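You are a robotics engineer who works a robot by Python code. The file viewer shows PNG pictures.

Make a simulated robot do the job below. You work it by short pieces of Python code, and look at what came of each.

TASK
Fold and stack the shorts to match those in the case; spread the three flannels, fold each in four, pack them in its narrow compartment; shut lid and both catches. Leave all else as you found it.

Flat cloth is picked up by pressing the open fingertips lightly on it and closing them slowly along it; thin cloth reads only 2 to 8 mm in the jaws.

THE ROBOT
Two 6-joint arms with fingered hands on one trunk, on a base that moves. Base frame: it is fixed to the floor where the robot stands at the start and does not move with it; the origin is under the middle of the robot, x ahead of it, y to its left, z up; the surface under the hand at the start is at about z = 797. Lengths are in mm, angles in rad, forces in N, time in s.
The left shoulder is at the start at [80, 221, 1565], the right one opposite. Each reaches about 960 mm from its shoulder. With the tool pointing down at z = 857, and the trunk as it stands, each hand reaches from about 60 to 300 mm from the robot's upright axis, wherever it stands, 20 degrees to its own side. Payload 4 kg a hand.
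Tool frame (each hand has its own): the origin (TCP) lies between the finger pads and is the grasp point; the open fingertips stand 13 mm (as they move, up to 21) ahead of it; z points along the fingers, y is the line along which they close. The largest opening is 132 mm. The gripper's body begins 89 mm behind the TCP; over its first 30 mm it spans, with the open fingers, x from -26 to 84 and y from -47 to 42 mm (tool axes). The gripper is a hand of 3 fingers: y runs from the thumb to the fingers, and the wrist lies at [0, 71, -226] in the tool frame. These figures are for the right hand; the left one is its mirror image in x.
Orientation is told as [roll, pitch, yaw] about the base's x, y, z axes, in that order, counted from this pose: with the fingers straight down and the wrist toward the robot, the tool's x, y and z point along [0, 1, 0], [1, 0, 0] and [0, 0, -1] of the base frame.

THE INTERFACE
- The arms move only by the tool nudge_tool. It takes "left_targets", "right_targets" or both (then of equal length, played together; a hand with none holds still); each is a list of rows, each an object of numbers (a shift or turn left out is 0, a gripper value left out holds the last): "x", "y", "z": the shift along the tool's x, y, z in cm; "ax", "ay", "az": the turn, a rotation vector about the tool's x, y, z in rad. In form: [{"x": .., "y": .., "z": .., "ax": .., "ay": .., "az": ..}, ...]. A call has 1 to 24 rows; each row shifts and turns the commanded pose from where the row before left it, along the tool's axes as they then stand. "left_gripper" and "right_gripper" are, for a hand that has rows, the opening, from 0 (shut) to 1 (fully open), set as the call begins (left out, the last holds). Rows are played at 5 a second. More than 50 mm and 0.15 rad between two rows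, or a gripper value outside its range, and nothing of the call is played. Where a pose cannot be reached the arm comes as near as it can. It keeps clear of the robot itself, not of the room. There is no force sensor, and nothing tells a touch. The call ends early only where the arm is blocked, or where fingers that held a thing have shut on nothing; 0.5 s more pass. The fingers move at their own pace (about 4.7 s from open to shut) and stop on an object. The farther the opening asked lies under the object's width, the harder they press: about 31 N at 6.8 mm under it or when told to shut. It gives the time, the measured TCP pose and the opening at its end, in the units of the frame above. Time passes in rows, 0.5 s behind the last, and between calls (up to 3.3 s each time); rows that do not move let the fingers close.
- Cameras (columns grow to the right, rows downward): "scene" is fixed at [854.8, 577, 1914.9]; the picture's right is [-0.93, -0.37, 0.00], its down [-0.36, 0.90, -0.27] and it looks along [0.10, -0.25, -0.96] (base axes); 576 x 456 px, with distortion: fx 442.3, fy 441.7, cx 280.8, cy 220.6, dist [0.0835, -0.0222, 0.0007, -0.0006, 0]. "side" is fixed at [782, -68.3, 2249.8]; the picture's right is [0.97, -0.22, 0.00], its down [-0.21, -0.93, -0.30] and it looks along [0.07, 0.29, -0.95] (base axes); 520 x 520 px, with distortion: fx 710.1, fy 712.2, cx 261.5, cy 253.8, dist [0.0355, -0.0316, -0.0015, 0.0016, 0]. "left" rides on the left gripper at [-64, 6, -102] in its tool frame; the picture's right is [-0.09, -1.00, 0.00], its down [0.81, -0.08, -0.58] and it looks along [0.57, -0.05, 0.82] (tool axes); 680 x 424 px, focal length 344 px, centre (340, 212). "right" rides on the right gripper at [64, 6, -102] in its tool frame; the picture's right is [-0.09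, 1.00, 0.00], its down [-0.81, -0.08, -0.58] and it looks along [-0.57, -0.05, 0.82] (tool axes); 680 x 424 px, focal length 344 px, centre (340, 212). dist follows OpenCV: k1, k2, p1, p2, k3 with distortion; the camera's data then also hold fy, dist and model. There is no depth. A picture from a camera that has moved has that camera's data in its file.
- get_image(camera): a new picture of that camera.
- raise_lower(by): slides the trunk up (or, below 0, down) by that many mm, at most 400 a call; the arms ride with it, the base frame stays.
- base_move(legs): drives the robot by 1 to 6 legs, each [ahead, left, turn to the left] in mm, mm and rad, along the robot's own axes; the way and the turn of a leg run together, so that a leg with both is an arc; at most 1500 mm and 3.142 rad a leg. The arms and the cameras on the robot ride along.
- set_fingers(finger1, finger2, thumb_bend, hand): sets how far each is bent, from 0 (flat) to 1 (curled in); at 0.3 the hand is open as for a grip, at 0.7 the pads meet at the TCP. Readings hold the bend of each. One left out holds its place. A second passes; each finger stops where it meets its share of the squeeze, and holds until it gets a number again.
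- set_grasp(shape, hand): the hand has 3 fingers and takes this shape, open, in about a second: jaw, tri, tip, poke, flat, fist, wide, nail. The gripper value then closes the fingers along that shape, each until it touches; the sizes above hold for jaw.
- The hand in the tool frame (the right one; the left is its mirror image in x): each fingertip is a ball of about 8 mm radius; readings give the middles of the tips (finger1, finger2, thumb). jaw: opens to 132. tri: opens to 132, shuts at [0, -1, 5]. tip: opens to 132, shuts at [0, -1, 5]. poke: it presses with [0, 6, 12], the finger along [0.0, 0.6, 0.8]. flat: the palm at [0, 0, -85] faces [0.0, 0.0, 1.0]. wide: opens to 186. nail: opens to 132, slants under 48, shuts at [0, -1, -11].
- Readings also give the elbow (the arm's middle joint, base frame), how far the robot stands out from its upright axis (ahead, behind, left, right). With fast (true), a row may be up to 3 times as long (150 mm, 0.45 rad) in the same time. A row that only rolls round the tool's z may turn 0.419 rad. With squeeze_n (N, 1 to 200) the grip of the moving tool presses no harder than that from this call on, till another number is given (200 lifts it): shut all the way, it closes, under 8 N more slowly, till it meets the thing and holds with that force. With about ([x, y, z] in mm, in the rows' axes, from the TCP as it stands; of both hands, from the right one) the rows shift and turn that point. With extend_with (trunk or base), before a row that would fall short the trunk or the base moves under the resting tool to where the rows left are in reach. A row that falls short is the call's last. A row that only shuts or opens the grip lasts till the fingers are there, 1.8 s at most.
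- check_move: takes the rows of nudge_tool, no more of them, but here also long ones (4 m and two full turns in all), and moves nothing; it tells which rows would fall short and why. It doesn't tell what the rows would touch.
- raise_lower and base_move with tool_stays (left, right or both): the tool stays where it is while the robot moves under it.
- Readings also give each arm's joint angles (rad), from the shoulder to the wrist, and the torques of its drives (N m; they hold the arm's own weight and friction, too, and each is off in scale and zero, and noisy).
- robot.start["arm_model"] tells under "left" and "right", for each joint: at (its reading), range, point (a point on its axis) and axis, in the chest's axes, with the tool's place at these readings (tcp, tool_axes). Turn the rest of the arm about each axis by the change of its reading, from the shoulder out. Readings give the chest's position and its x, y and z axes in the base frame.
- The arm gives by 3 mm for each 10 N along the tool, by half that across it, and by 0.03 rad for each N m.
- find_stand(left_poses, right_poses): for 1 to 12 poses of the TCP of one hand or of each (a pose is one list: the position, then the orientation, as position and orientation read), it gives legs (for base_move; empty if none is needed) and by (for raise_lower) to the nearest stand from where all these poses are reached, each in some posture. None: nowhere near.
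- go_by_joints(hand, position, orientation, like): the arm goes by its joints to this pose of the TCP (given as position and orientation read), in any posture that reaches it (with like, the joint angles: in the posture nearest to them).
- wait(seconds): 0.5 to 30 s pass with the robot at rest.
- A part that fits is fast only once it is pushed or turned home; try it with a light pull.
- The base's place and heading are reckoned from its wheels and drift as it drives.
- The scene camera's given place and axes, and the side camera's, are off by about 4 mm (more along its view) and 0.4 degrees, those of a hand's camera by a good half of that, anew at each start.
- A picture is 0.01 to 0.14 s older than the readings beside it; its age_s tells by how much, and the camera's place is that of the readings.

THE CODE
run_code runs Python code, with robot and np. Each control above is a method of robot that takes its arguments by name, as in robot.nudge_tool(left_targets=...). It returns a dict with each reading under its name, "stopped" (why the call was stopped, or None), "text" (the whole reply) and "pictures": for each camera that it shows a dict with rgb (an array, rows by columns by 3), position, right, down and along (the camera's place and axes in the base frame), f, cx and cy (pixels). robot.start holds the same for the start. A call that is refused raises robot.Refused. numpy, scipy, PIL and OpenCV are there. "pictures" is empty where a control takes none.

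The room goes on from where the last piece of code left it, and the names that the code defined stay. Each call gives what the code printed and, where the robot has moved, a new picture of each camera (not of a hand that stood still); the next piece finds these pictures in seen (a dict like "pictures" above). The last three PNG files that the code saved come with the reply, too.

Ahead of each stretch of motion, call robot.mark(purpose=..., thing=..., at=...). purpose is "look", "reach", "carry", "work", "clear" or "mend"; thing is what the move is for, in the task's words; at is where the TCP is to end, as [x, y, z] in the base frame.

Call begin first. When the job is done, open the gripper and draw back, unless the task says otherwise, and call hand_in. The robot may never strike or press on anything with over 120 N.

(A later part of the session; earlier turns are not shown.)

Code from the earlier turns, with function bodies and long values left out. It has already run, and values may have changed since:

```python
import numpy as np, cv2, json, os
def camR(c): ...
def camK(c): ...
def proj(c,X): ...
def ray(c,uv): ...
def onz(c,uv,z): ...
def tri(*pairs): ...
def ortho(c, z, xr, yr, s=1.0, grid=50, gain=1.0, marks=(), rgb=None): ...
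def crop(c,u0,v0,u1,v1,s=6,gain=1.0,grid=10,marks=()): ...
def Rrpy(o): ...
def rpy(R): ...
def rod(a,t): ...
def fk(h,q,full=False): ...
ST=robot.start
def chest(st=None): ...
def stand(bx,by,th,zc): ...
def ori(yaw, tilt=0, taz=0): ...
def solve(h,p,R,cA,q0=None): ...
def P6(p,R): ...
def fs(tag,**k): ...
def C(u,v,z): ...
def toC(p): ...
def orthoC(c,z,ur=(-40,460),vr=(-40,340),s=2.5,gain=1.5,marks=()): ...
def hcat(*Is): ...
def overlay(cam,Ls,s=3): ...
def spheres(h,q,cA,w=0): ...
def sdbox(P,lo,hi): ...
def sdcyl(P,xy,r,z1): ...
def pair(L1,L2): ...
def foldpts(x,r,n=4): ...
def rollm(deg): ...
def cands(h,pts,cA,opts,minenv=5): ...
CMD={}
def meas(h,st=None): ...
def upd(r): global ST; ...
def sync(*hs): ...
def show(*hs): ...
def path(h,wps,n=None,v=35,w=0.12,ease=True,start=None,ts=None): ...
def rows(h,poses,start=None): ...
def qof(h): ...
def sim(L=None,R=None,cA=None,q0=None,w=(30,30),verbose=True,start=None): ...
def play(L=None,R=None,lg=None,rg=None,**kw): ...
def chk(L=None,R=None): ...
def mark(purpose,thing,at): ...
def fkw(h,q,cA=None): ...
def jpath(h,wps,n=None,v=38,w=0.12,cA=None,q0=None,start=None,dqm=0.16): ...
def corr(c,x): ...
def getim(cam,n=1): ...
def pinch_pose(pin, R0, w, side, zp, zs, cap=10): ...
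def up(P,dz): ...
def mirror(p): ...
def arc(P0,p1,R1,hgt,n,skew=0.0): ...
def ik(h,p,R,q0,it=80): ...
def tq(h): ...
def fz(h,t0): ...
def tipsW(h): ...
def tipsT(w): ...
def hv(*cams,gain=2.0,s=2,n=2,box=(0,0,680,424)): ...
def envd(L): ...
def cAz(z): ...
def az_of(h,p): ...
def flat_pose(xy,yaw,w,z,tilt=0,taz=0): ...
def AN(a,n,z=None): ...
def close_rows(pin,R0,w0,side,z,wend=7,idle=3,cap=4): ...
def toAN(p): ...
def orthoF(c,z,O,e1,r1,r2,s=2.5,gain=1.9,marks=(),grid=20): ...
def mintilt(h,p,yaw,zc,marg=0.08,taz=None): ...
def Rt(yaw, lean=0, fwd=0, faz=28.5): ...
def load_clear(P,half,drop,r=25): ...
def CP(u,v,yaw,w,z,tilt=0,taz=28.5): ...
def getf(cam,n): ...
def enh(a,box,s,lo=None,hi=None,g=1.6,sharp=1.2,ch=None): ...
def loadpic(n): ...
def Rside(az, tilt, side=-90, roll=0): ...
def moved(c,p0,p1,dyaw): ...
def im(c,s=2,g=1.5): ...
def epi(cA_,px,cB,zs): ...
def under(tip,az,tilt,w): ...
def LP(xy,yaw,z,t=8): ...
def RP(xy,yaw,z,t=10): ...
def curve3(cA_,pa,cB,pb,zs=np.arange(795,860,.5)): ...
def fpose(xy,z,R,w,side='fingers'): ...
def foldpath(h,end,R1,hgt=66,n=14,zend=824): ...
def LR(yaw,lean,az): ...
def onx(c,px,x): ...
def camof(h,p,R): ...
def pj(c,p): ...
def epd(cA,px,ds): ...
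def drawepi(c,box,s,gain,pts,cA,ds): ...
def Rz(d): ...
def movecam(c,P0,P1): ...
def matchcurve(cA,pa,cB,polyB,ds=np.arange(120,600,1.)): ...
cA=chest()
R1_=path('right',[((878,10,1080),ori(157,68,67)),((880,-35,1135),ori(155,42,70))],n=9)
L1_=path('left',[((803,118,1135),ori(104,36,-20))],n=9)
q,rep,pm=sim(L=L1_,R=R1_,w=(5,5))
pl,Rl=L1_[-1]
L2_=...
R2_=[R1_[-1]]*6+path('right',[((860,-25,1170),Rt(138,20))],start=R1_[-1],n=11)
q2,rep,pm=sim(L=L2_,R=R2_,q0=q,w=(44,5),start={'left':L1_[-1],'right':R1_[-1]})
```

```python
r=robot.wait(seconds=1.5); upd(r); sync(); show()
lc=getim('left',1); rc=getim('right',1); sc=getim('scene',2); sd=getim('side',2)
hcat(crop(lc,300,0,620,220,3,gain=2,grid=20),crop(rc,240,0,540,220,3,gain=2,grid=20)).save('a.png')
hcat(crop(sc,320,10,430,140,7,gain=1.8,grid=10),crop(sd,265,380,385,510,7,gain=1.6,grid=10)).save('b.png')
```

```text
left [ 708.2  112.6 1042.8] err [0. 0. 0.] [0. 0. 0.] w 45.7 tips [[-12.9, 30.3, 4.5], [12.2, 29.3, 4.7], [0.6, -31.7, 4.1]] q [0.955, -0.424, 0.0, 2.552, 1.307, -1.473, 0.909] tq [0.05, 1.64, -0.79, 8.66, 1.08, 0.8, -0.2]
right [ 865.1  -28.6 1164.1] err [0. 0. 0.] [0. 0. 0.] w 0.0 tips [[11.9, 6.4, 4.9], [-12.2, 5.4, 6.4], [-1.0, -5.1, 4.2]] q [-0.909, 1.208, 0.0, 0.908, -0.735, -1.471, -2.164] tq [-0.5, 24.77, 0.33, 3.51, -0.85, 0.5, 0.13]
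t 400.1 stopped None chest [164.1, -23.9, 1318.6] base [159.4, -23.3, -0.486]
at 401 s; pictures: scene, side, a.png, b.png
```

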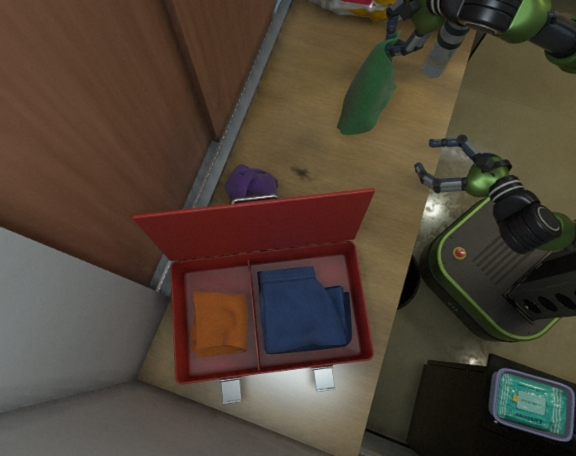

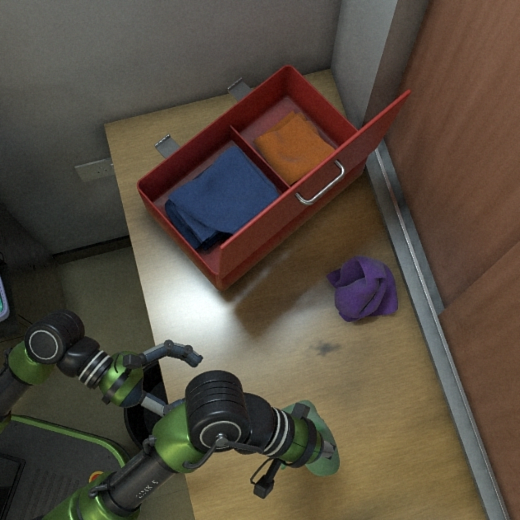

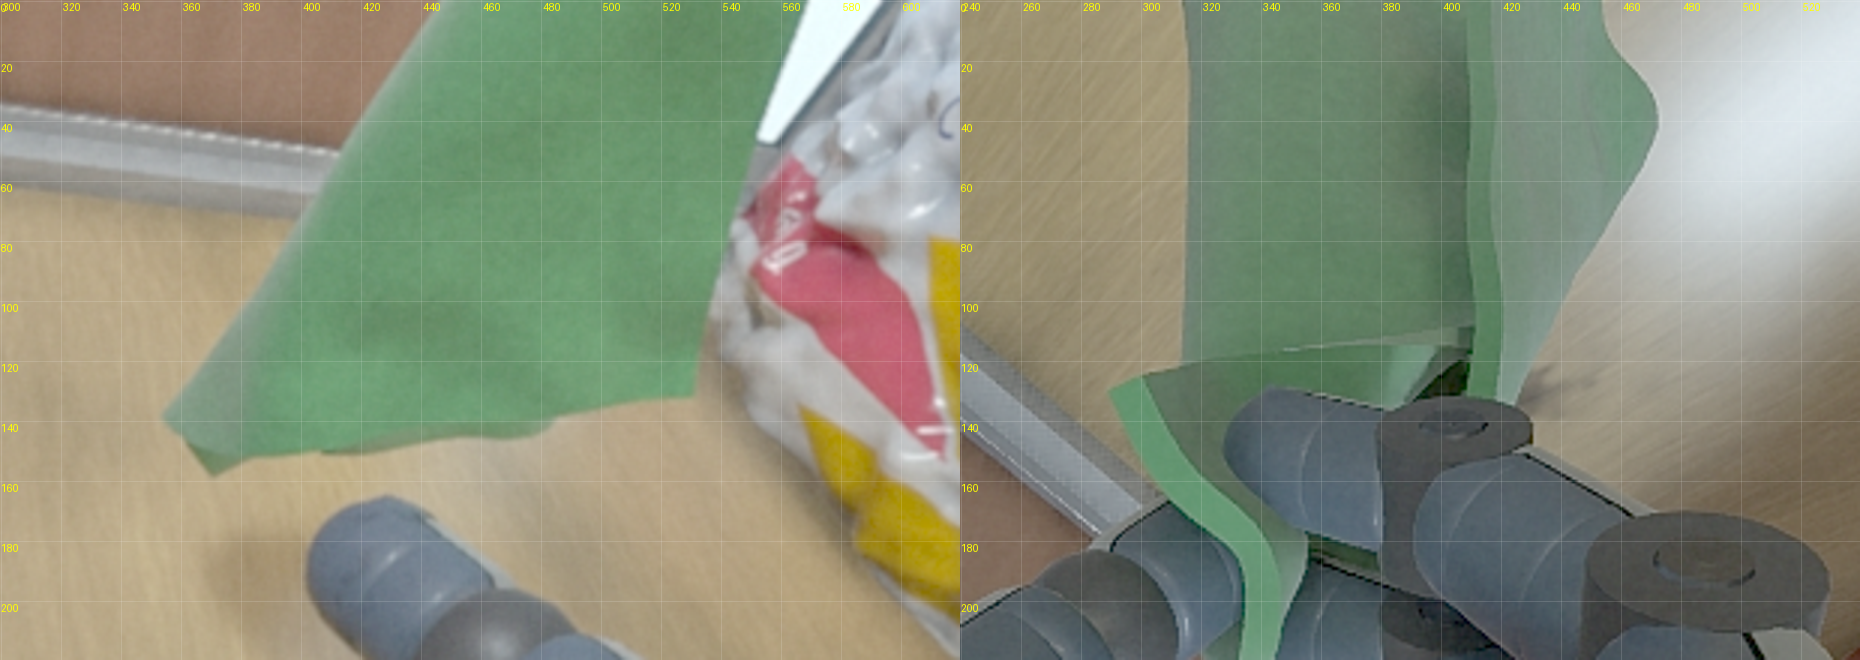

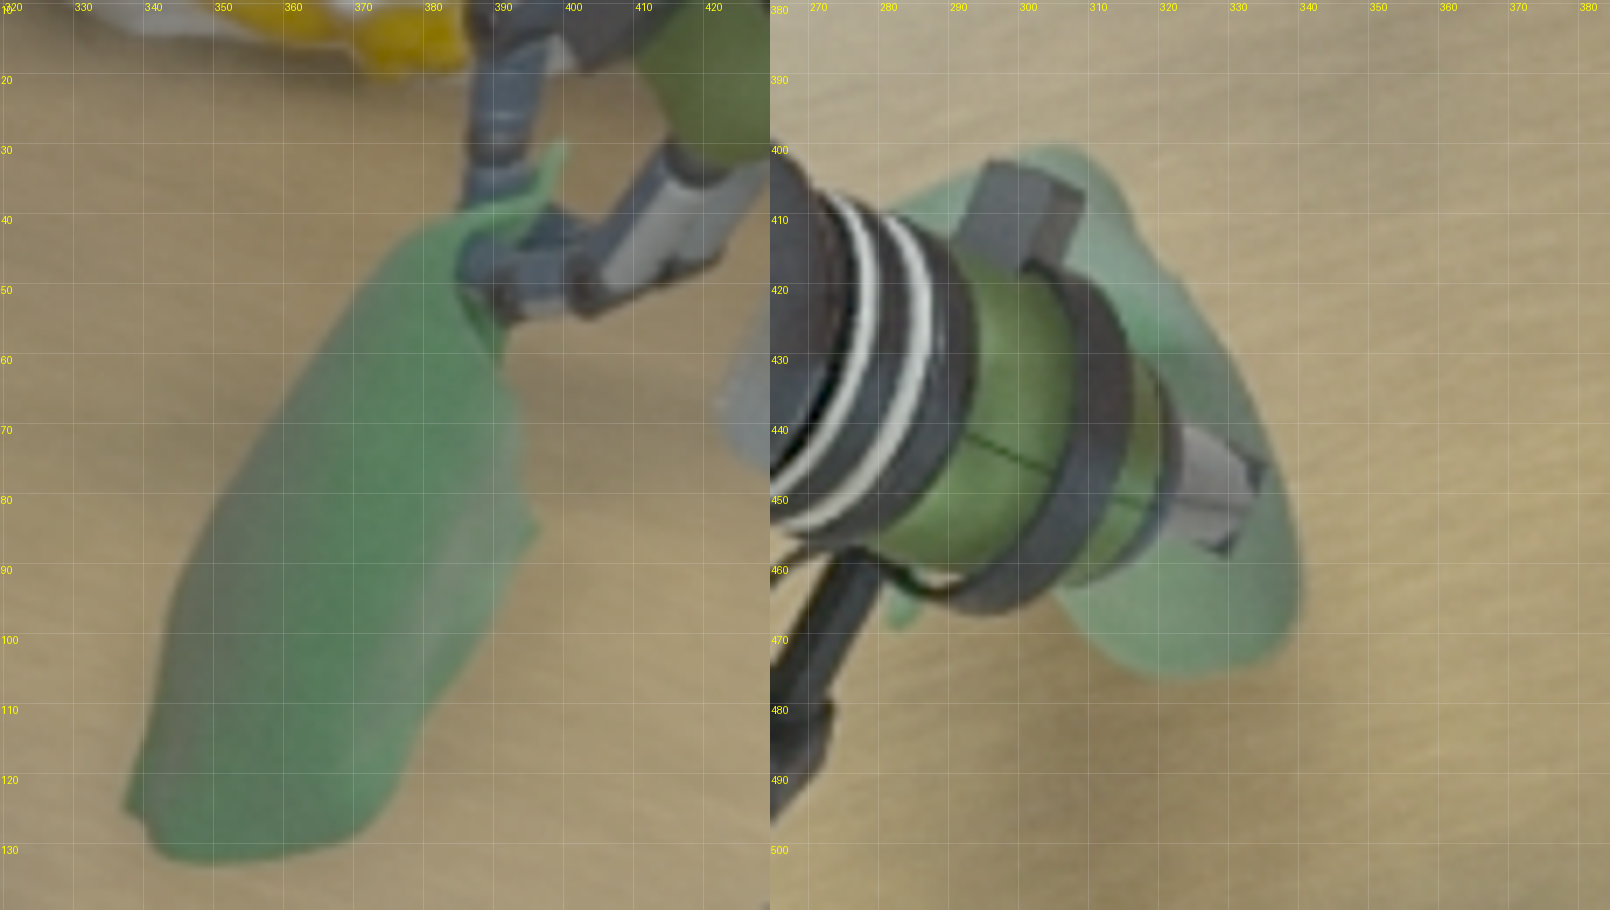

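```python
def gmask(c,box=None):
    a=c['rgb'].astype(int); m=(a[...,1]>a[...,0]+18)&(a[...,1]>a[...,2]+12)
    return m
ims=[]
for i in range(6):
    c=getim('left',1); m=gmask(c); m[200:]=0; ys,xs=np.nonzero(m); k=np.argmax(xs+ys*1.5); print(round(ST['time'],1) if 'time' in ST else '',xs.min(),xs[k],ys[k],ys.max())
lc=getim('left',1); sc=getim('scene',1); sd=getim('side',1); rc=getim('right',1)
hcat(crop(lc,330,0,600,200,3,gain=2,grid=20),crop(sc,330,30,410,140,6,gain=1.8,grid=10),crop(sd,265,390,350,490,6,gain=1.6,grid=10)).save('a.png')
```

```text
353 529 130 156
 353 529 130 156
 353 529 130 156
 353 529 130 156
 353 529 130 156
 353 529 130 156
at 401 s; pictures: a.png
```

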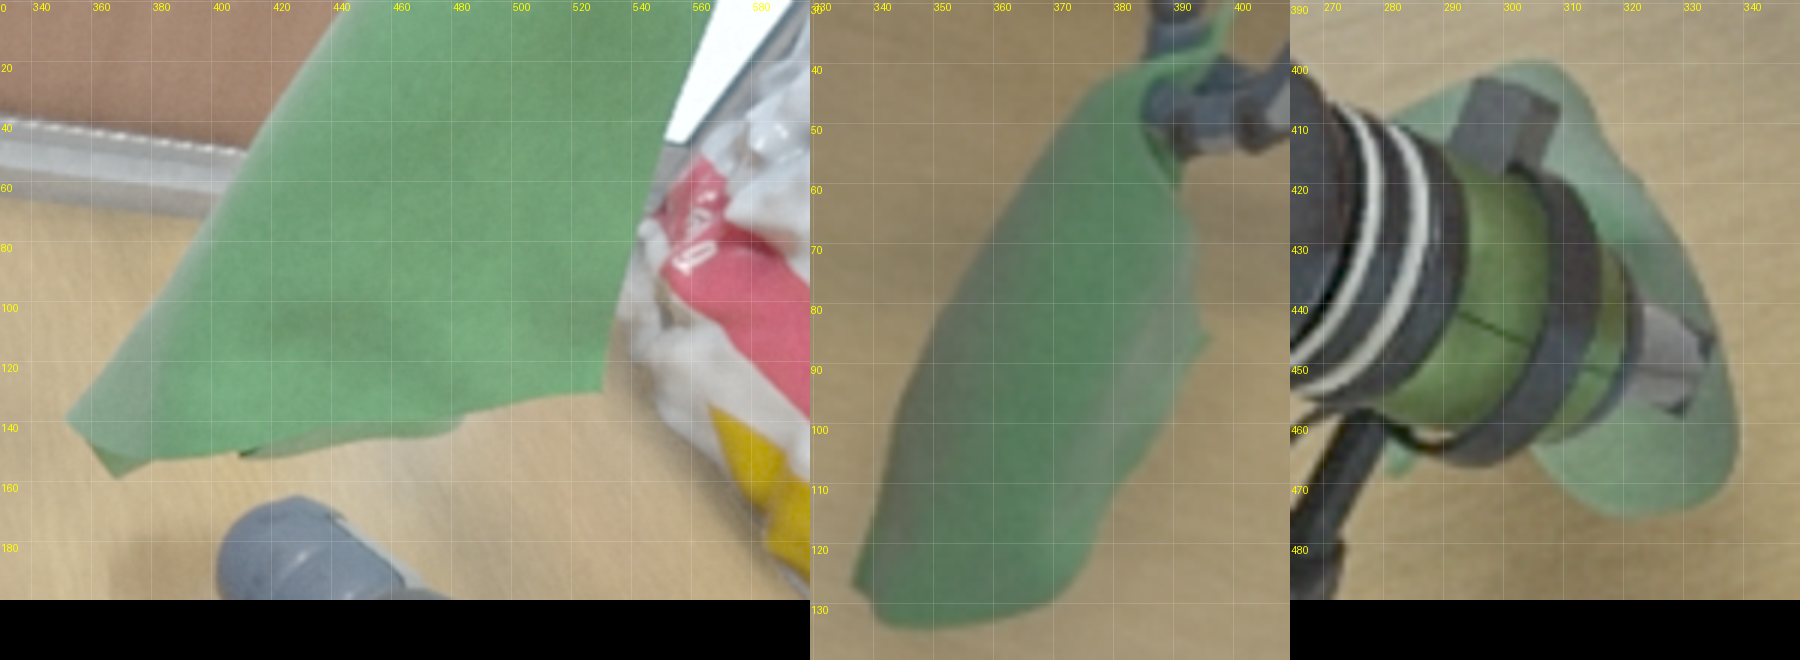

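```python
print('C',tri((lc,(530,130)),(sc,(396,85.5))),tri((lc,(530,130)),(sd,(282,469))),tri((lc,(530,130)),(sc,(396,85.5)),(sd,(282,469))))
print('B',tri((lc,(368,158)),(sc,(336.5,127))))
polyS=[(396,85.5),(391,92),(389,99),(384,106),(379,112),(377,120),(373,128),(365,132),(350,134),(342,133)]
for pa in [(510,133),(490,136),(470,140),(440,144),(410,149),(390,152)]: print('hem',pa,matchcurve(lc,pa,sc,polyS,np.arange(200,420,1.)))
polyS2=[(396,85.5),(393.5,80),(393.5,70),(390,62),(386,56)]
for pa in [(533,110),(539,85),(548,55),(556,25)]: print('edge',pa,matchcurve(lc,pa,sc,polyS2,np.arange(200,420,1.)))
print(CMD['right'][1].round(2), CMD['left'][1].round(2))
crop(rc,200,0,560,260,3,gain=2,grid=20).save('a.png')
```

```text
C (array([821. , -59.7, 988.9]), [0.4, 0.4]) (array([821.6, -60.9, 988.5]), [0.1, 0.1]) (array([821.4, -60.6, 988.2]), [0.5, 0.8, 0.4])
B (array([924.6,  10.4, 837.1]), [0.1, 0.1])
hem (510, 133) (array([824.8, -49.6, 980.9]), np.float64(0.1))
hem (490, 136) (array([825.6, -35.5, 975.1]), np.float64(0.1))
hem (470, 140) (array([827.3, -22.7, 967.4]), np.float64(0.1))
hem (440, 144) (array([834.2,  -4.7, 953.8]), np.float64(0.1))
hem (410, 149) (array([833.6,  19.3, 945.5]), np.float64(0.1))
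hem (390, 152) (array([834.7,  34.6, 939. ]), np.float64(0.2))
edge (533, 110) (array([ 825.3,  -53.2, 1003.8]), np.float64(0.0))
edge (539, 85) (array([ 830.8,  -47.6, 1020.6]), np.float64(0.1))
edge (548, 55) (array([ 834.4,  -40.6, 1040.1]), np.float64(0.1))
edge (556, 25) (array([ 835.5,  -32.1, 1057.9]), np.float64(0.1))
[[-0.6  -0.75  0.28]
 [-0.79  0.62 -0.02]
 [-0.16 -0.24 -0.96]] [[-0.35  0.13  0.93]
 [-0.08  0.98 -0.17]
 [-0.93 -0.13 -0.33]]
at 401 s; pictures: a.png
```

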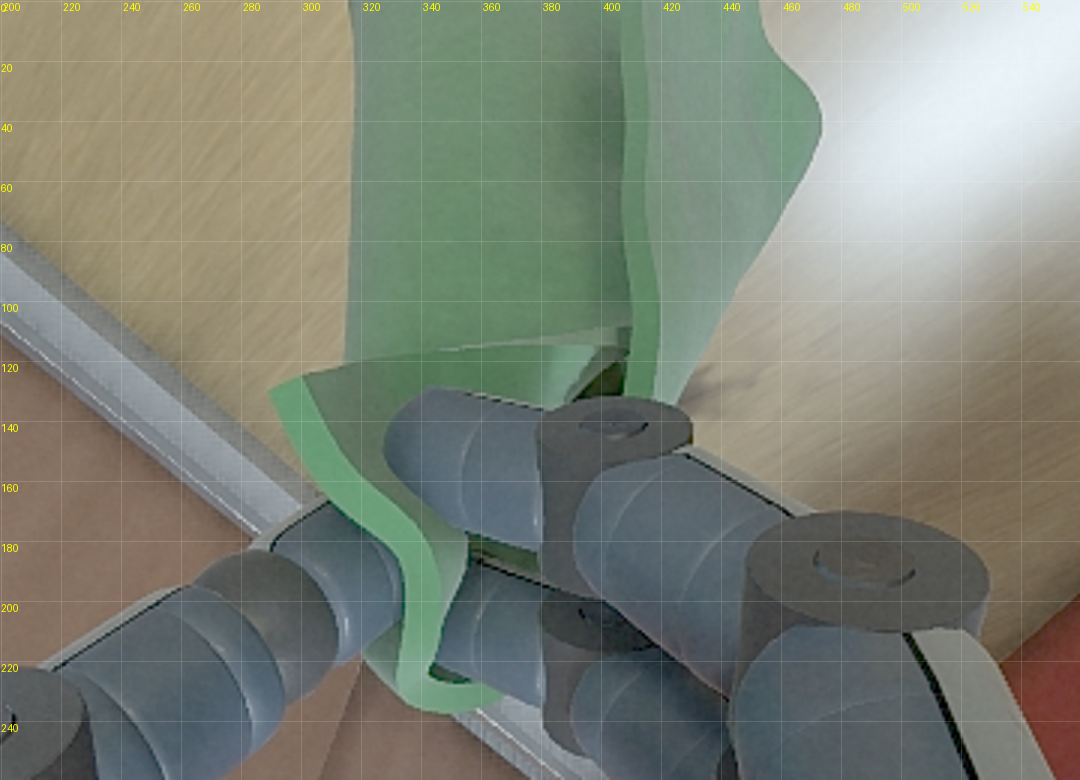

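```python
PR0=(CMD['right'][0].copy(),CMD['right'][1].copy()); C0=np.array([821.4,-60.4,988.3])
def dvec(az): return np.array([np.cos(np.radians(az)),np.sin(np.radians(az)),0])
res=[]
for g in [(865,-29,1150),(850,0,1145),(830,20,1145),(810,50,1140),(830,-20,1145),(800,0,1140),(780,40,1140)]:
  for dy in (-15,-25,-35,-45,-55):
    g=np.array(g,float); Rr=Rz(dy)@PR0[1]; qr,e,mr=solve('right',g,Rr,cA,qof('right'))
    if e>1e-3: continue
    C1=g+Rz(dy)@(C0-PR0[0])
    for az in (0,15,25,35,45):
        err=82+dy-az
        if err>36: continue
        out=[]
        for back in (55,-20):
            ql,e,ml=solve('left',C1-back*dvec(az)+[0,0,15+max(back,0)*.3],Rside(az,66,90),cA,[0,-0.2,2.2,0.3,-0.8,1.5])
            S1=spheres('left',ql,cA,40); S2=spheres('right',qr,cA,5)
            out.append((e<1e-3,round(float(ml),2),round(pair(S1,S2)),round(float(ql[4]),2)))
        if all(o[0] for o in out): res.append((min(o[2] for o in out),g.tolist(),dy,az,err,round(float(mr),2),out))
res.sort(key=lambda r:-r[0])
for r in res[:25]: print(r)
print(np.round(robot.start['arm_model']['left']['range'],2).tolist())
```

```text
(77, [865.0, -29.0, 1150.0], -15, 35, 32, 0.46, [(True, 0.44, 82, -1.15), (True, 0.51, 77, -0.99)])
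(77, [865.0, -29.0, 1150.0], -15, 45, 22, 0.46, [(True, 0.33, 103, -1.26), (True, 0.41, 77, -1.11)])
(77, [850.0, 0.0, 1145.0], -15, 35, 32, 0.43, [(True, 0.36, 77, -1.13), (True, 0.43, 77, -0.97)])
(77, [850.0, 0.0, 1145.0], -15, 45, 22, 0.43, [(True, 0.35, 96, -1.26), (True, 0.43, 77, -1.09)])
(77, [830.0, 20.0, 1145.0], -25, 25, 32, 0.34, [(True, 0.16, 112, -0.98), (True, 0.28, 77, -0.85)])
(77, [830.0, 20.0, 1145.0], -25, 35, 22, 0.34, [(True, 0.26, 110, -1.13), (True, 0.34, 77, -0.95)])
(77, [810.0, 50.0, 1140.0], -25, 25, 32, 0.3, [(True, 0.1, 98, -0.92), (True, 0.22, 77, -0.81)])
(77, [810.0, 50.0, 1140.0], -25, 35, 22, 0.3, [(True, 0.19, 98, -1.09), (True, 0.27, 77, -0.91)])
(77, [830.0, -20.0, 1145.0], -35, 15, 32, 0.25, [(True, 0.13, 124, -0.89), (True, 0.27, 77, -0.83)])
(77, [830.0, -20.0, 1145.0], -35, 25, 22, 0.25, [(True, 0.21, 122, -1.03), (True, 0.32, 77, -0.88)])
(76, [830.0, 20.0, 1145.0], -25, 45, 12, 0.34, [(True, 0.36, 116, -1.26), (True, 0.41, 76, -1.08)])
(76, [810.0, 50.0, 1140.0], -25, 45, 12, 0.3, [(True, 0.3, 98, -1.25), (True, 0.33, 76, -1.05)])
(76, [830.0, -20.0, 1145.0], -25, 45, 12, 0.28, [(True, 0.31, 78, -1.3), (True, 0.39, 76, -1.13)])
(76, [830.0, -20.0, 1145.0], -35, 35, 12, 0.25, [(True, 0.32, 123, -1.17), (True, 0.38, 76, -0.99)])
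(75, [830.0, 20.0, 1145.0], -15, 45, 22, 0.37, [(True, 0.35, 75, -1.27), (True, 0.44, 77, -1.09)])
(74, [830.0, -20.0, 1145.0], -35, 45, 2, 0.25, [(True, 0.32, 132, -1.3), (True, 0.4, 74, -1.12)])
(74, [800.0, 0.0, 1140.0], -35, 15, 32, 0.13, [(True, 0.06, 74, -0.85), (True, 0.2, 77, -0.79)])
(74, [800.0, 0.0, 1140.0], -35, 45, 2, 0.13, [(True, 0.3, 75, -1.32), (True, 0.38, 74, -1.13)])
(74, [780.0, 40.0, 1140.0], -35, 25, 22, 0.1, [(True, 0.05, 74, -0.95), (True, 0.16, 77, -0.8)])
(74, [780.0, 40.0, 1140.0], -35, 45, 2, 0.1, [(True, 0.25, 77, -1.31), (True, 0.28, 74, -1.08)])
(68, [780.0, 40.0, 1140.0], -35, 35, 12, 0.1, [(True, 0.14, 68, -1.15), (True, 0.21, 76, -0.93)])
(66, [810.0, 50.0, 1140.0], -15, 45, 22, 0.34, [(True, 0.32, 66, -1.26), (True, 0.35, 77, -1.06)])
(59, [830.0, -20.0, 1145.0], -15, 45, 22, 0.35, [(True, 0.31, 59, -1.31), (True, 0.38, 77, -1.14)])
(59, [800.0, 0.0, 1140.0], -35, 25, 22, 0.13, [(True, 0.14, 59, -1.02), (True, 0.24, 77, -0.86)])
(59, [800.0, 0.0, 1140.0], -35, 35, 12, 0.13, [(True, 0.25, 59, -1.18), (True, 0.3, 76, -0.98)])
[[-1.87, 1.87], [-1.15, 2.16], [0.0, 0.0], [0.03, 2.57], [-2.86, 2.86], [-2.01, 2.01], [-3.0, 3.0]]
at 401 s; pictures: none, as the robot has not moved
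```

```python
g=np.array([845,0,1148.]); dy=-24; az=42; Rr=Rz(dy)@PR0[1]; C1=g+Rz(dy)@(C0-PR0[0])
pre=C1-52*dvec(az)+[0,0,30]+6*dvec(az+90)
R=path('right',[(g,Rr)],n=9)
L=jpath('left',[(np.array([735,35,1025.]),Rside(14,68,90)),(pre,Rside(az,66,90))],n=12)
q,rep,pm=sim(L=L,R=R,w=(38,5)); print(C1,pre)
if max(rep[h]['err'] for h in rep)<1e-3 and rep['left']['rot']<.15 and pm[0]>30 and rep['left']['env'][0]>15:
    mark('reach','green flannel second corner',pre); play(L=L,R=R,lg=38); show()
```

```text
left n 12 {'err': 0.0, 'marg': 0.015, 'env': (103, 'bottle', 11), 'dq': 0.219, 'step': 22.777, 'rot': 0.139, 'sing': 0.873} q [-0.4  -0.03  2.17 -0.89 -1.22  2.61]
right n 9 {'err': 0.0, 'marg': 0.27, 'env': (191, 'lid', 8), 'dq': 0.105, 'step': 5.308, 'rot': 0.058, 'sing': 1.476} q [-0.99  1.47  0.3  -0.94 -1.6  -1.6 ]
arm gap (103, 5)
[792.14383825 -11.27635425 972.2       ] [ 749.48552369  -41.61227683 1002.2       ]
left [ 709.2  111.8 1042.8] err [-40.3 153.4  40.6] [-0.105 -0.116 -0.857] w 30.2 tips [[-12.5, 18.3, 2.6], [11.4, 17.9, 3.4], [-0.2, -16.1, 0.0]] q [0.948, -0.422, 0.0, 2.55, 1.304, -1.468, 0.913] tq [-0.37, 1.86, -0.8, 8.31, 1.07, 0.74, -0.19]
right [ 864.4  -26.8 1162.9] err [ 19.4 -26.8  14.9] [0.002 0.001 0.393] w 0.0 tips [[11.9, 6.4, 4.9], [-12.2, 5.4, 6.4], [-1.0, -5.1, 4.2]] q [-0.916, 1.216, 0.0, 0.887, -0.752, -1.482, -2.136] tq [0.25, 24.94, 0.07, 3.35, -0.9, 0.56, 0.09]
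t 402.2 stopped None chest [164.1, -23.9, 1318.6] base [159.4, -23.3, -0.486]
at 402 s; pictures: scene, left, side
```

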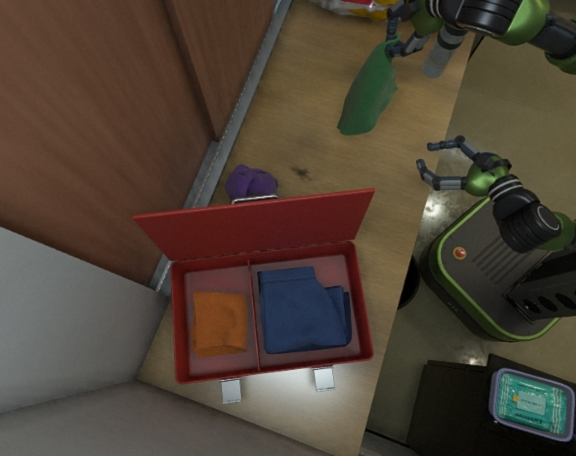

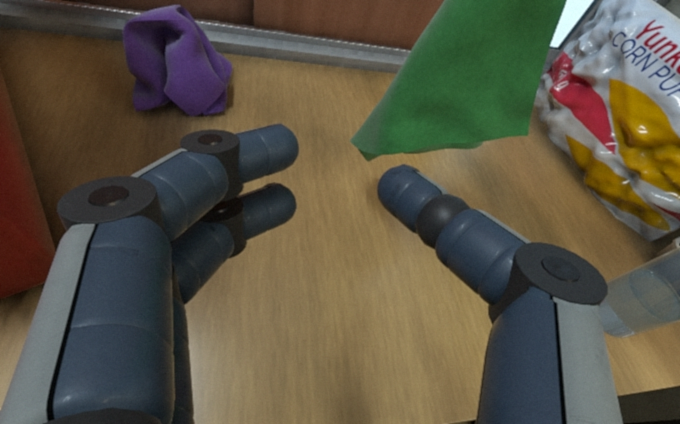

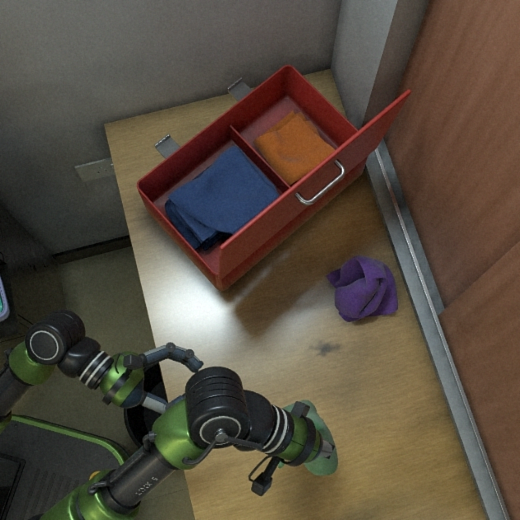

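```python
r=robot.wait(seconds=0.5); upd(r); sync()
print(r['text'][:200])
L=jpath('left',[(np.array([735,35,1025.]),Rside(14,68,90)),(pre,Rside(az,66,90))],n=12)
c=robot.check_move(left_targets=rows('left',L)); print(c['text'])
q=qof('left')
for p,Rm in L:
    q,e,mm=solve('left',p,Rm,chest(),q); print(p.round(),q.round(2))
```

```text
time_s: 403.9
left_position: [709.1, 111.7, 1042.8]
left_orientation: [-1.229, 0.131, 1.44]
left_width: 38.5
left_shape: jaw
left_bend: [0.59, 0.59, 0.58]
left_fingertips: [[-12.1, 26.0, 4.9], [11.8, 
left hand would fall short: row 1, 2, 3, 4, 5, 6, 7, 8, 9, 10, 11, 12 (row 1: the arm would meet the robot's body; short by 11.0 mm and 0.052 rad; another posture of the arm reaches the last pose; with extend_with the robot looks for a place from which the rows are in reach)
left fingertips at the last pose, as now bent (base frame): [[739.0, -16.0, 1010.0], [731.0, -21.0, 989.0], [771.0, -59.0, 1000.0]]
[ 718.  109. 1036.] [ 0.87 -0.42  2.55  1.21 -1.39  0.97]
[ 730.  101. 1026.] [ 0.73 -0.42  2.55  1.04 -1.25  1.08]
[ 740.   89. 1020.] [ 0.56 -0.41  2.55  0.82 -1.1   1.22]
[ 744.   73. 1020.] [ 0.4  -0.41  2.55  0.6  -0.99  1.37]
[ 743.   56. 1022.] [ 0.25 -0.41  2.55  0.39 -0.91  1.52]
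[ 738.   40. 1025.] [ 0.12 -0.4   2.54  0.17 -0.87  1.68]
[ 733.   28. 1024.] [-0.01 -0.39  2.53 -0.04 -0.87  1.85]
[ 737.   11. 1017.] [-0.12 -0.33  2.48 -0.26 -0.91  2.03]
[ 745.   -8. 1009.] [-0.23 -0.25  2.39 -0.48 -0.98  2.22]
[ 751.  -27. 1002.] [-0.32 -0.13  2.28 -0.7  -1.09  2.42]
[ 751.  -38. 1002.] [-0.38 -0.06  2.2  -0.83 -1.18  2.55]
[ 749.  -42. 1002.] [-0.4  -0.03  2.17 -0.89 -1.22  2.61]
at 404 s; pictures: scene, left, side
```

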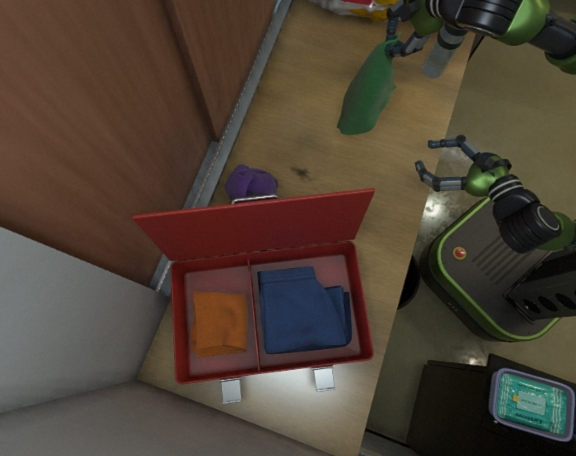

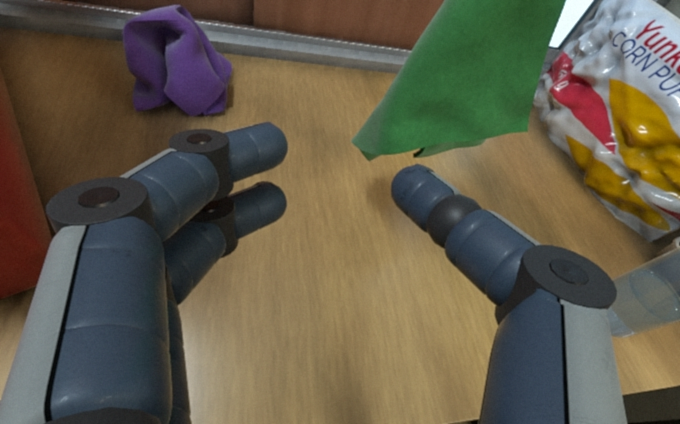

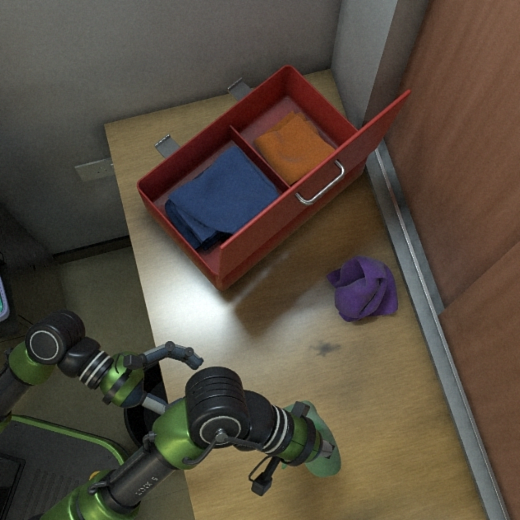

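```python
def chk(L=None,R=None,quiet=False):
    a={}
    n=max(len(x) for x in (L,R) if x)
    for h,P in (('left',L),('right',R)):
        if P:
            P=list(P)+[P[-1]]*(n-len(P))
            if n>24: P=[P[i] for i in np.linspace(0,n-1,24).round().astype(int)]
            a[h+'_targets']=rows(h,P)
    t=robot.check_move(**a)['text']; bad='would fall short' in t
    if bad and not quiet: print('CHK',' | '.join(l for l in t.split('\n') if 'fall short' in l)[:330])
    return not bad
def qlist(h,P):
    q=qof(h); out=[]
    for p,Rm in P:
        q,e,mm=solve(h,p,Rm,chest(),q); out.append(q)
    return np.array(out)
g=np.array([865,-25,1150.]); dy=-17; az=46; Rr=Rz(dy)@PR0[1]; C1=g+Rz(dy)@(C0-PR0[0]); pre=C1-45*dvec(az)+[0,0,28]+6*dvec(az+90)
print(C1,pre)
R=path('right',[(g,Rr)],n=9)
for vias in ([((760,125,1040),Rside(-8,64,90)),((790,85,1030),Rside(5,56,90)),((780,0,1020),Rside(25,58,90))],
             [((770,130,1020),Rside(-8,62,90)),((790,90,990),Rside(5,50,90)),((780,0,1000),Rside(25,54,90))],
             [((750,110,1030),Rside(-12,60,90)),((770,40,1010),Rside(-5,52,90)),((775,-40,1005),Rside(18,56,90))]):
    L=path('left',vias+[(pre,Rside(az,66,90))],n=14); Q=qlist('left',L)
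    print(chk(L,R),Q[:,0].round(2),Q[:,1].round(2),Q[:,2].max().round(2),np.abs(Q[:,4]).max().round(2))
```

```text
[813.91206195 -42.63384774 974.2       ] [ 778.33639648  -70.83618854 1002.2       ]
True [ 0.93  0.89  0.82  0.7   0.56  0.42  0.25  0.07 -0.07 -0.19 -0.28 -0.35
 -0.38 -0.4 ] [-0.36 -0.25 -0.18 -0.15 -0.13 -0.13 -0.15 -0.13 -0.09 -0.05 -0.    0.05
  0.09  0.11] 2.53 1.55
True [ 0.93  0.9   0.85  0.75  0.63  0.5   0.33  0.14 -0.03 -0.16 -0.26 -0.34
 -0.38 -0.4 ] [-0.36 -0.25 -0.17 -0.16 -0.14 -0.13 -0.15 -0.14 -0.1  -0.06 -0.01  0.05
  0.09  0.11] 2.52 1.58
True [ 0.92  0.88  0.83  0.67  0.47  0.29  0.11 -0.05 -0.16 -0.25 -0.32 -0.37
 -0.39 -0.4 ] [-0.36 -0.26 -0.17 -0.16 -0.13 -0.15 -0.14 -0.11 -0.08 -0.04  0.01  0.06
  0.1   0.11] 2.54 1.66
at 404 s; pictures: scene, side
```

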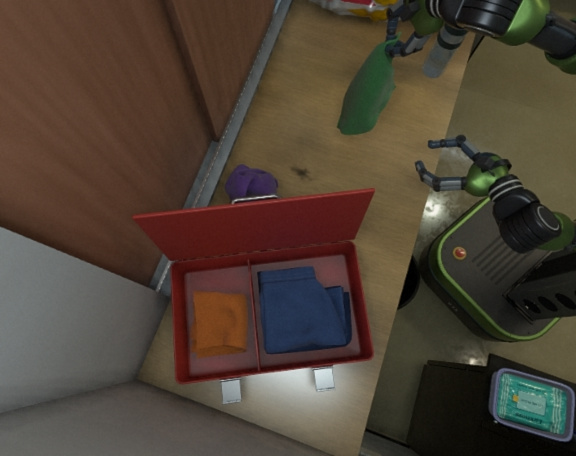

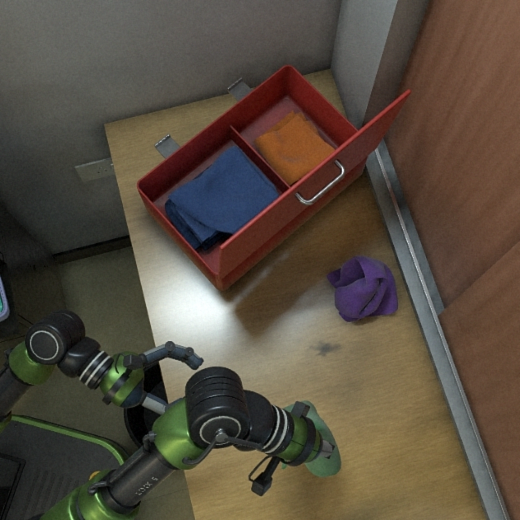

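```python
q,rep,pm=sim(L=L,R=R,w=(38,5))
if pm[0]>30 and rep['left']['env'][0]>15 and rep['left']['rot']<.15:
    mark('reach','green flannel second corner',pre); play(L=L,R=R); show()
```

```text
left n 14 {'err': 0.0, 'marg': 0.028, 'env': (59, 'bottle', 13), 'dq': 0.26, 'step': 40.095, 'rot': 0.116, 'sing': 1.142} q [-0.4   0.11  2.   -0.95 -1.25  2.67]
right n 9 {'err': 0.0, 'marg': 0.465, 'env': (220, 'lid', 8), 'dq': 0.057, 'step': 1.8, 'rot': 0.037, 'sing': 1.48} q [-0.94  1.36  0.53 -0.89 -1.54 -1.8 ]
arm gap (61, 7)
left [ 778.5  -70.6 1002.1] err [ 0.2  0.2 -0.1] [-0.003 -0.     0.   ] w 38.5 tips [[-12.0, 27.4, 4.9], [11.8, 27.9, 4.9], [0.7, -28.3, 3.7]] q [-0.401, 0.108, 0.0, 2.009, -0.949, -1.251, 2.67] tq [-0.31, 11.32, -0.53, 8.7, -0.51, 0.76, -0.23]
right [ 865.1  -24.8 1150.1] err [0.1 0.2 0.1] [-0.001  0.002  0.   ] w 0.0 tips [[11.9, 6.4, 4.9], [-12.2, 5.4, 6.4], [-1.0, -5.1, 4.2]] q [-0.946, 1.349, 0.0, 0.562, -0.899, -1.555, -1.813] tq [-0.02, 25.81, -0.61, 2.96, -0.96, 0.17, 0.16]
t 407.8 stopped None chest [164.9, -24.6, 1318.6] base [159.4, -23.3, -0.486]
at 408 s; pictures: scene, right, left, side
```

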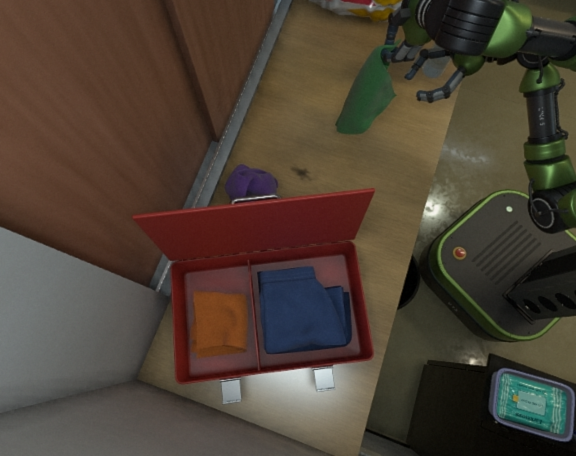

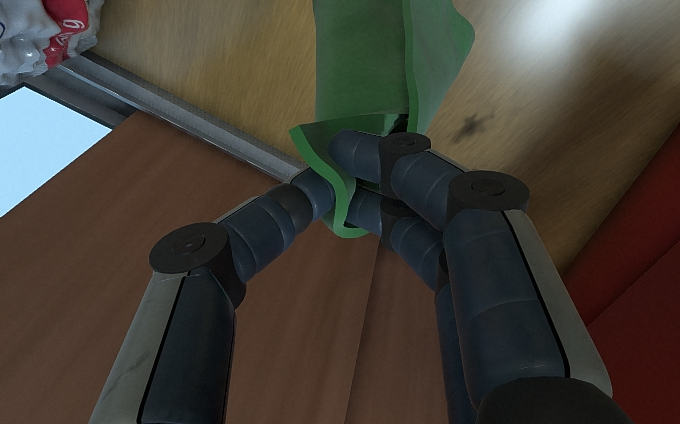

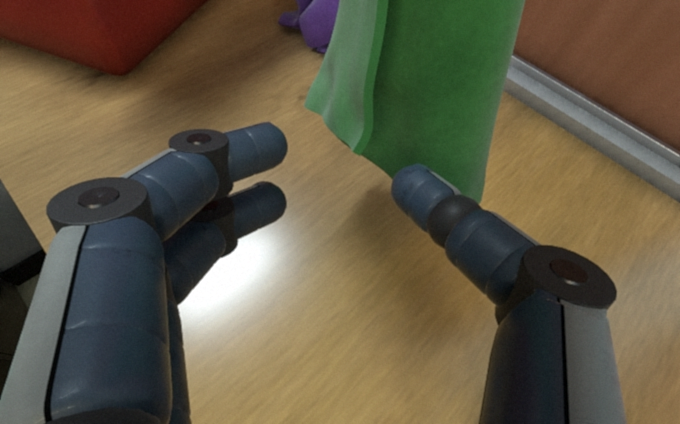

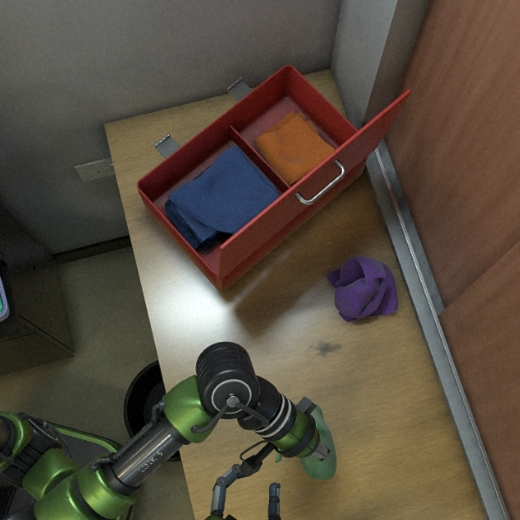

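```python
lc=getim('left',2); sc=getim('scene',2); sd=getim('side',2); rc=getim('right',1)
hcat(crop(lc,200,0,560,300,3,gain=2,grid=20,marks=[C1]),crop(sc,330,20,440,140,7,gain=1.8,grid=10,marks=[C1])).save('a.png')
```

```text
at 408 s; pictures: a.png
```

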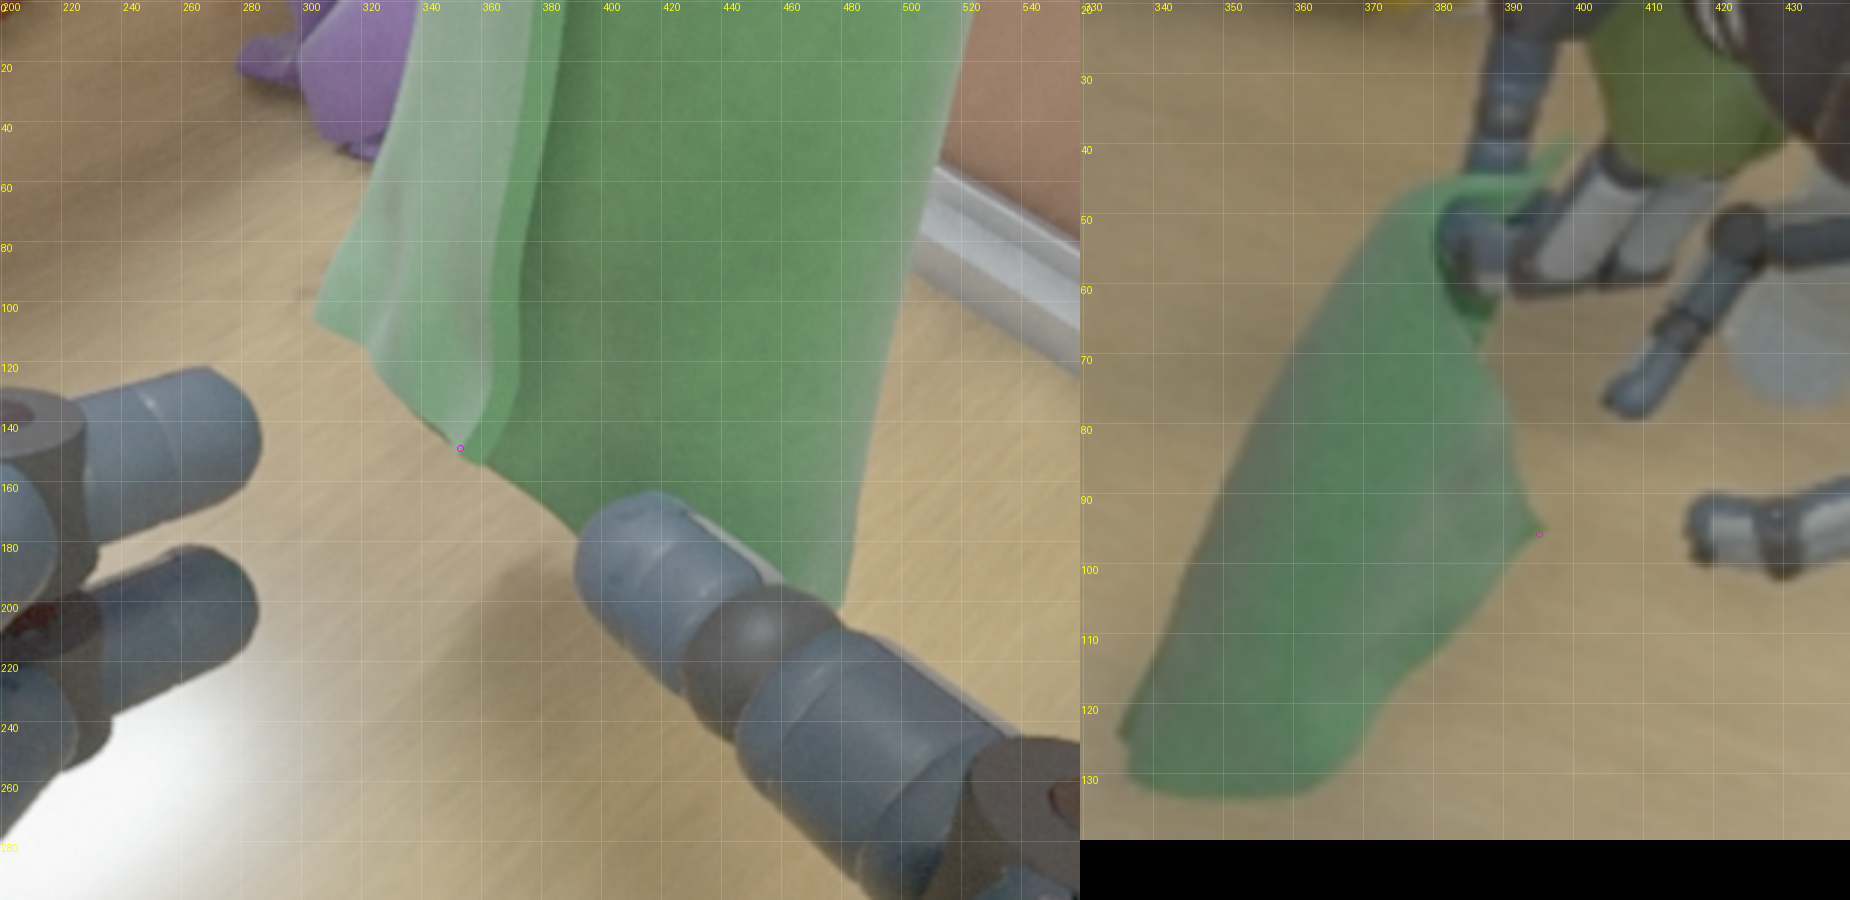

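```python
tgt=np.array([823,-20.5,987.5]); Rm=Rside(50,66,90)
L=path('left',[((806,-47,994),Rside(48,66,90)),(tgt,Rm)],n=6)
q,rep,pm=sim(L=L,w=(38,5))
if chk(L):
    mark('reach','green flannel second corner',tgt); play(L=L); show('left')
    lc=getim('left',2); sc=getim('scene',2)
    hcat(crop(lc,200,0,560,300,3,gain=2,grid=20),crop(sc,330,20,440,140,7,gain=1.8,grid=10)).save('a.png')
```

```text
left n 6 {'err': 0.0, 'marg': 0.337, 'env': (59, 'bottle', 0), 'dq': 0.038, 'step': 16.172, 'rot': 0.018, 'sing': 1.162} q [-0.24  0.12  1.95 -0.9  -1.16  2.66]
arm gap (75, 5)
left [823.  -19.9 986.8] err [ 0.   0.6 -0.7] [-0.003  0.007  0.002] w 38.5 tips [[-12.0, 27.4, 4.9], [11.8, 27.9, 4.9], [0.7, -28.3, 3.7]] q [-0.239, 0.117, 0.0, 1.955, -0.894, -1.166, 2.656] tq [0.39, 11.61, -0.73, 9.11, -0.42, 0.89, -0.25]
t 409.7 stopped None chest [165.0, -24.5, 1318.6] base [159.3, -23.3, -0.486]
at 410 s; pictures: scene, left, side, a.png
```

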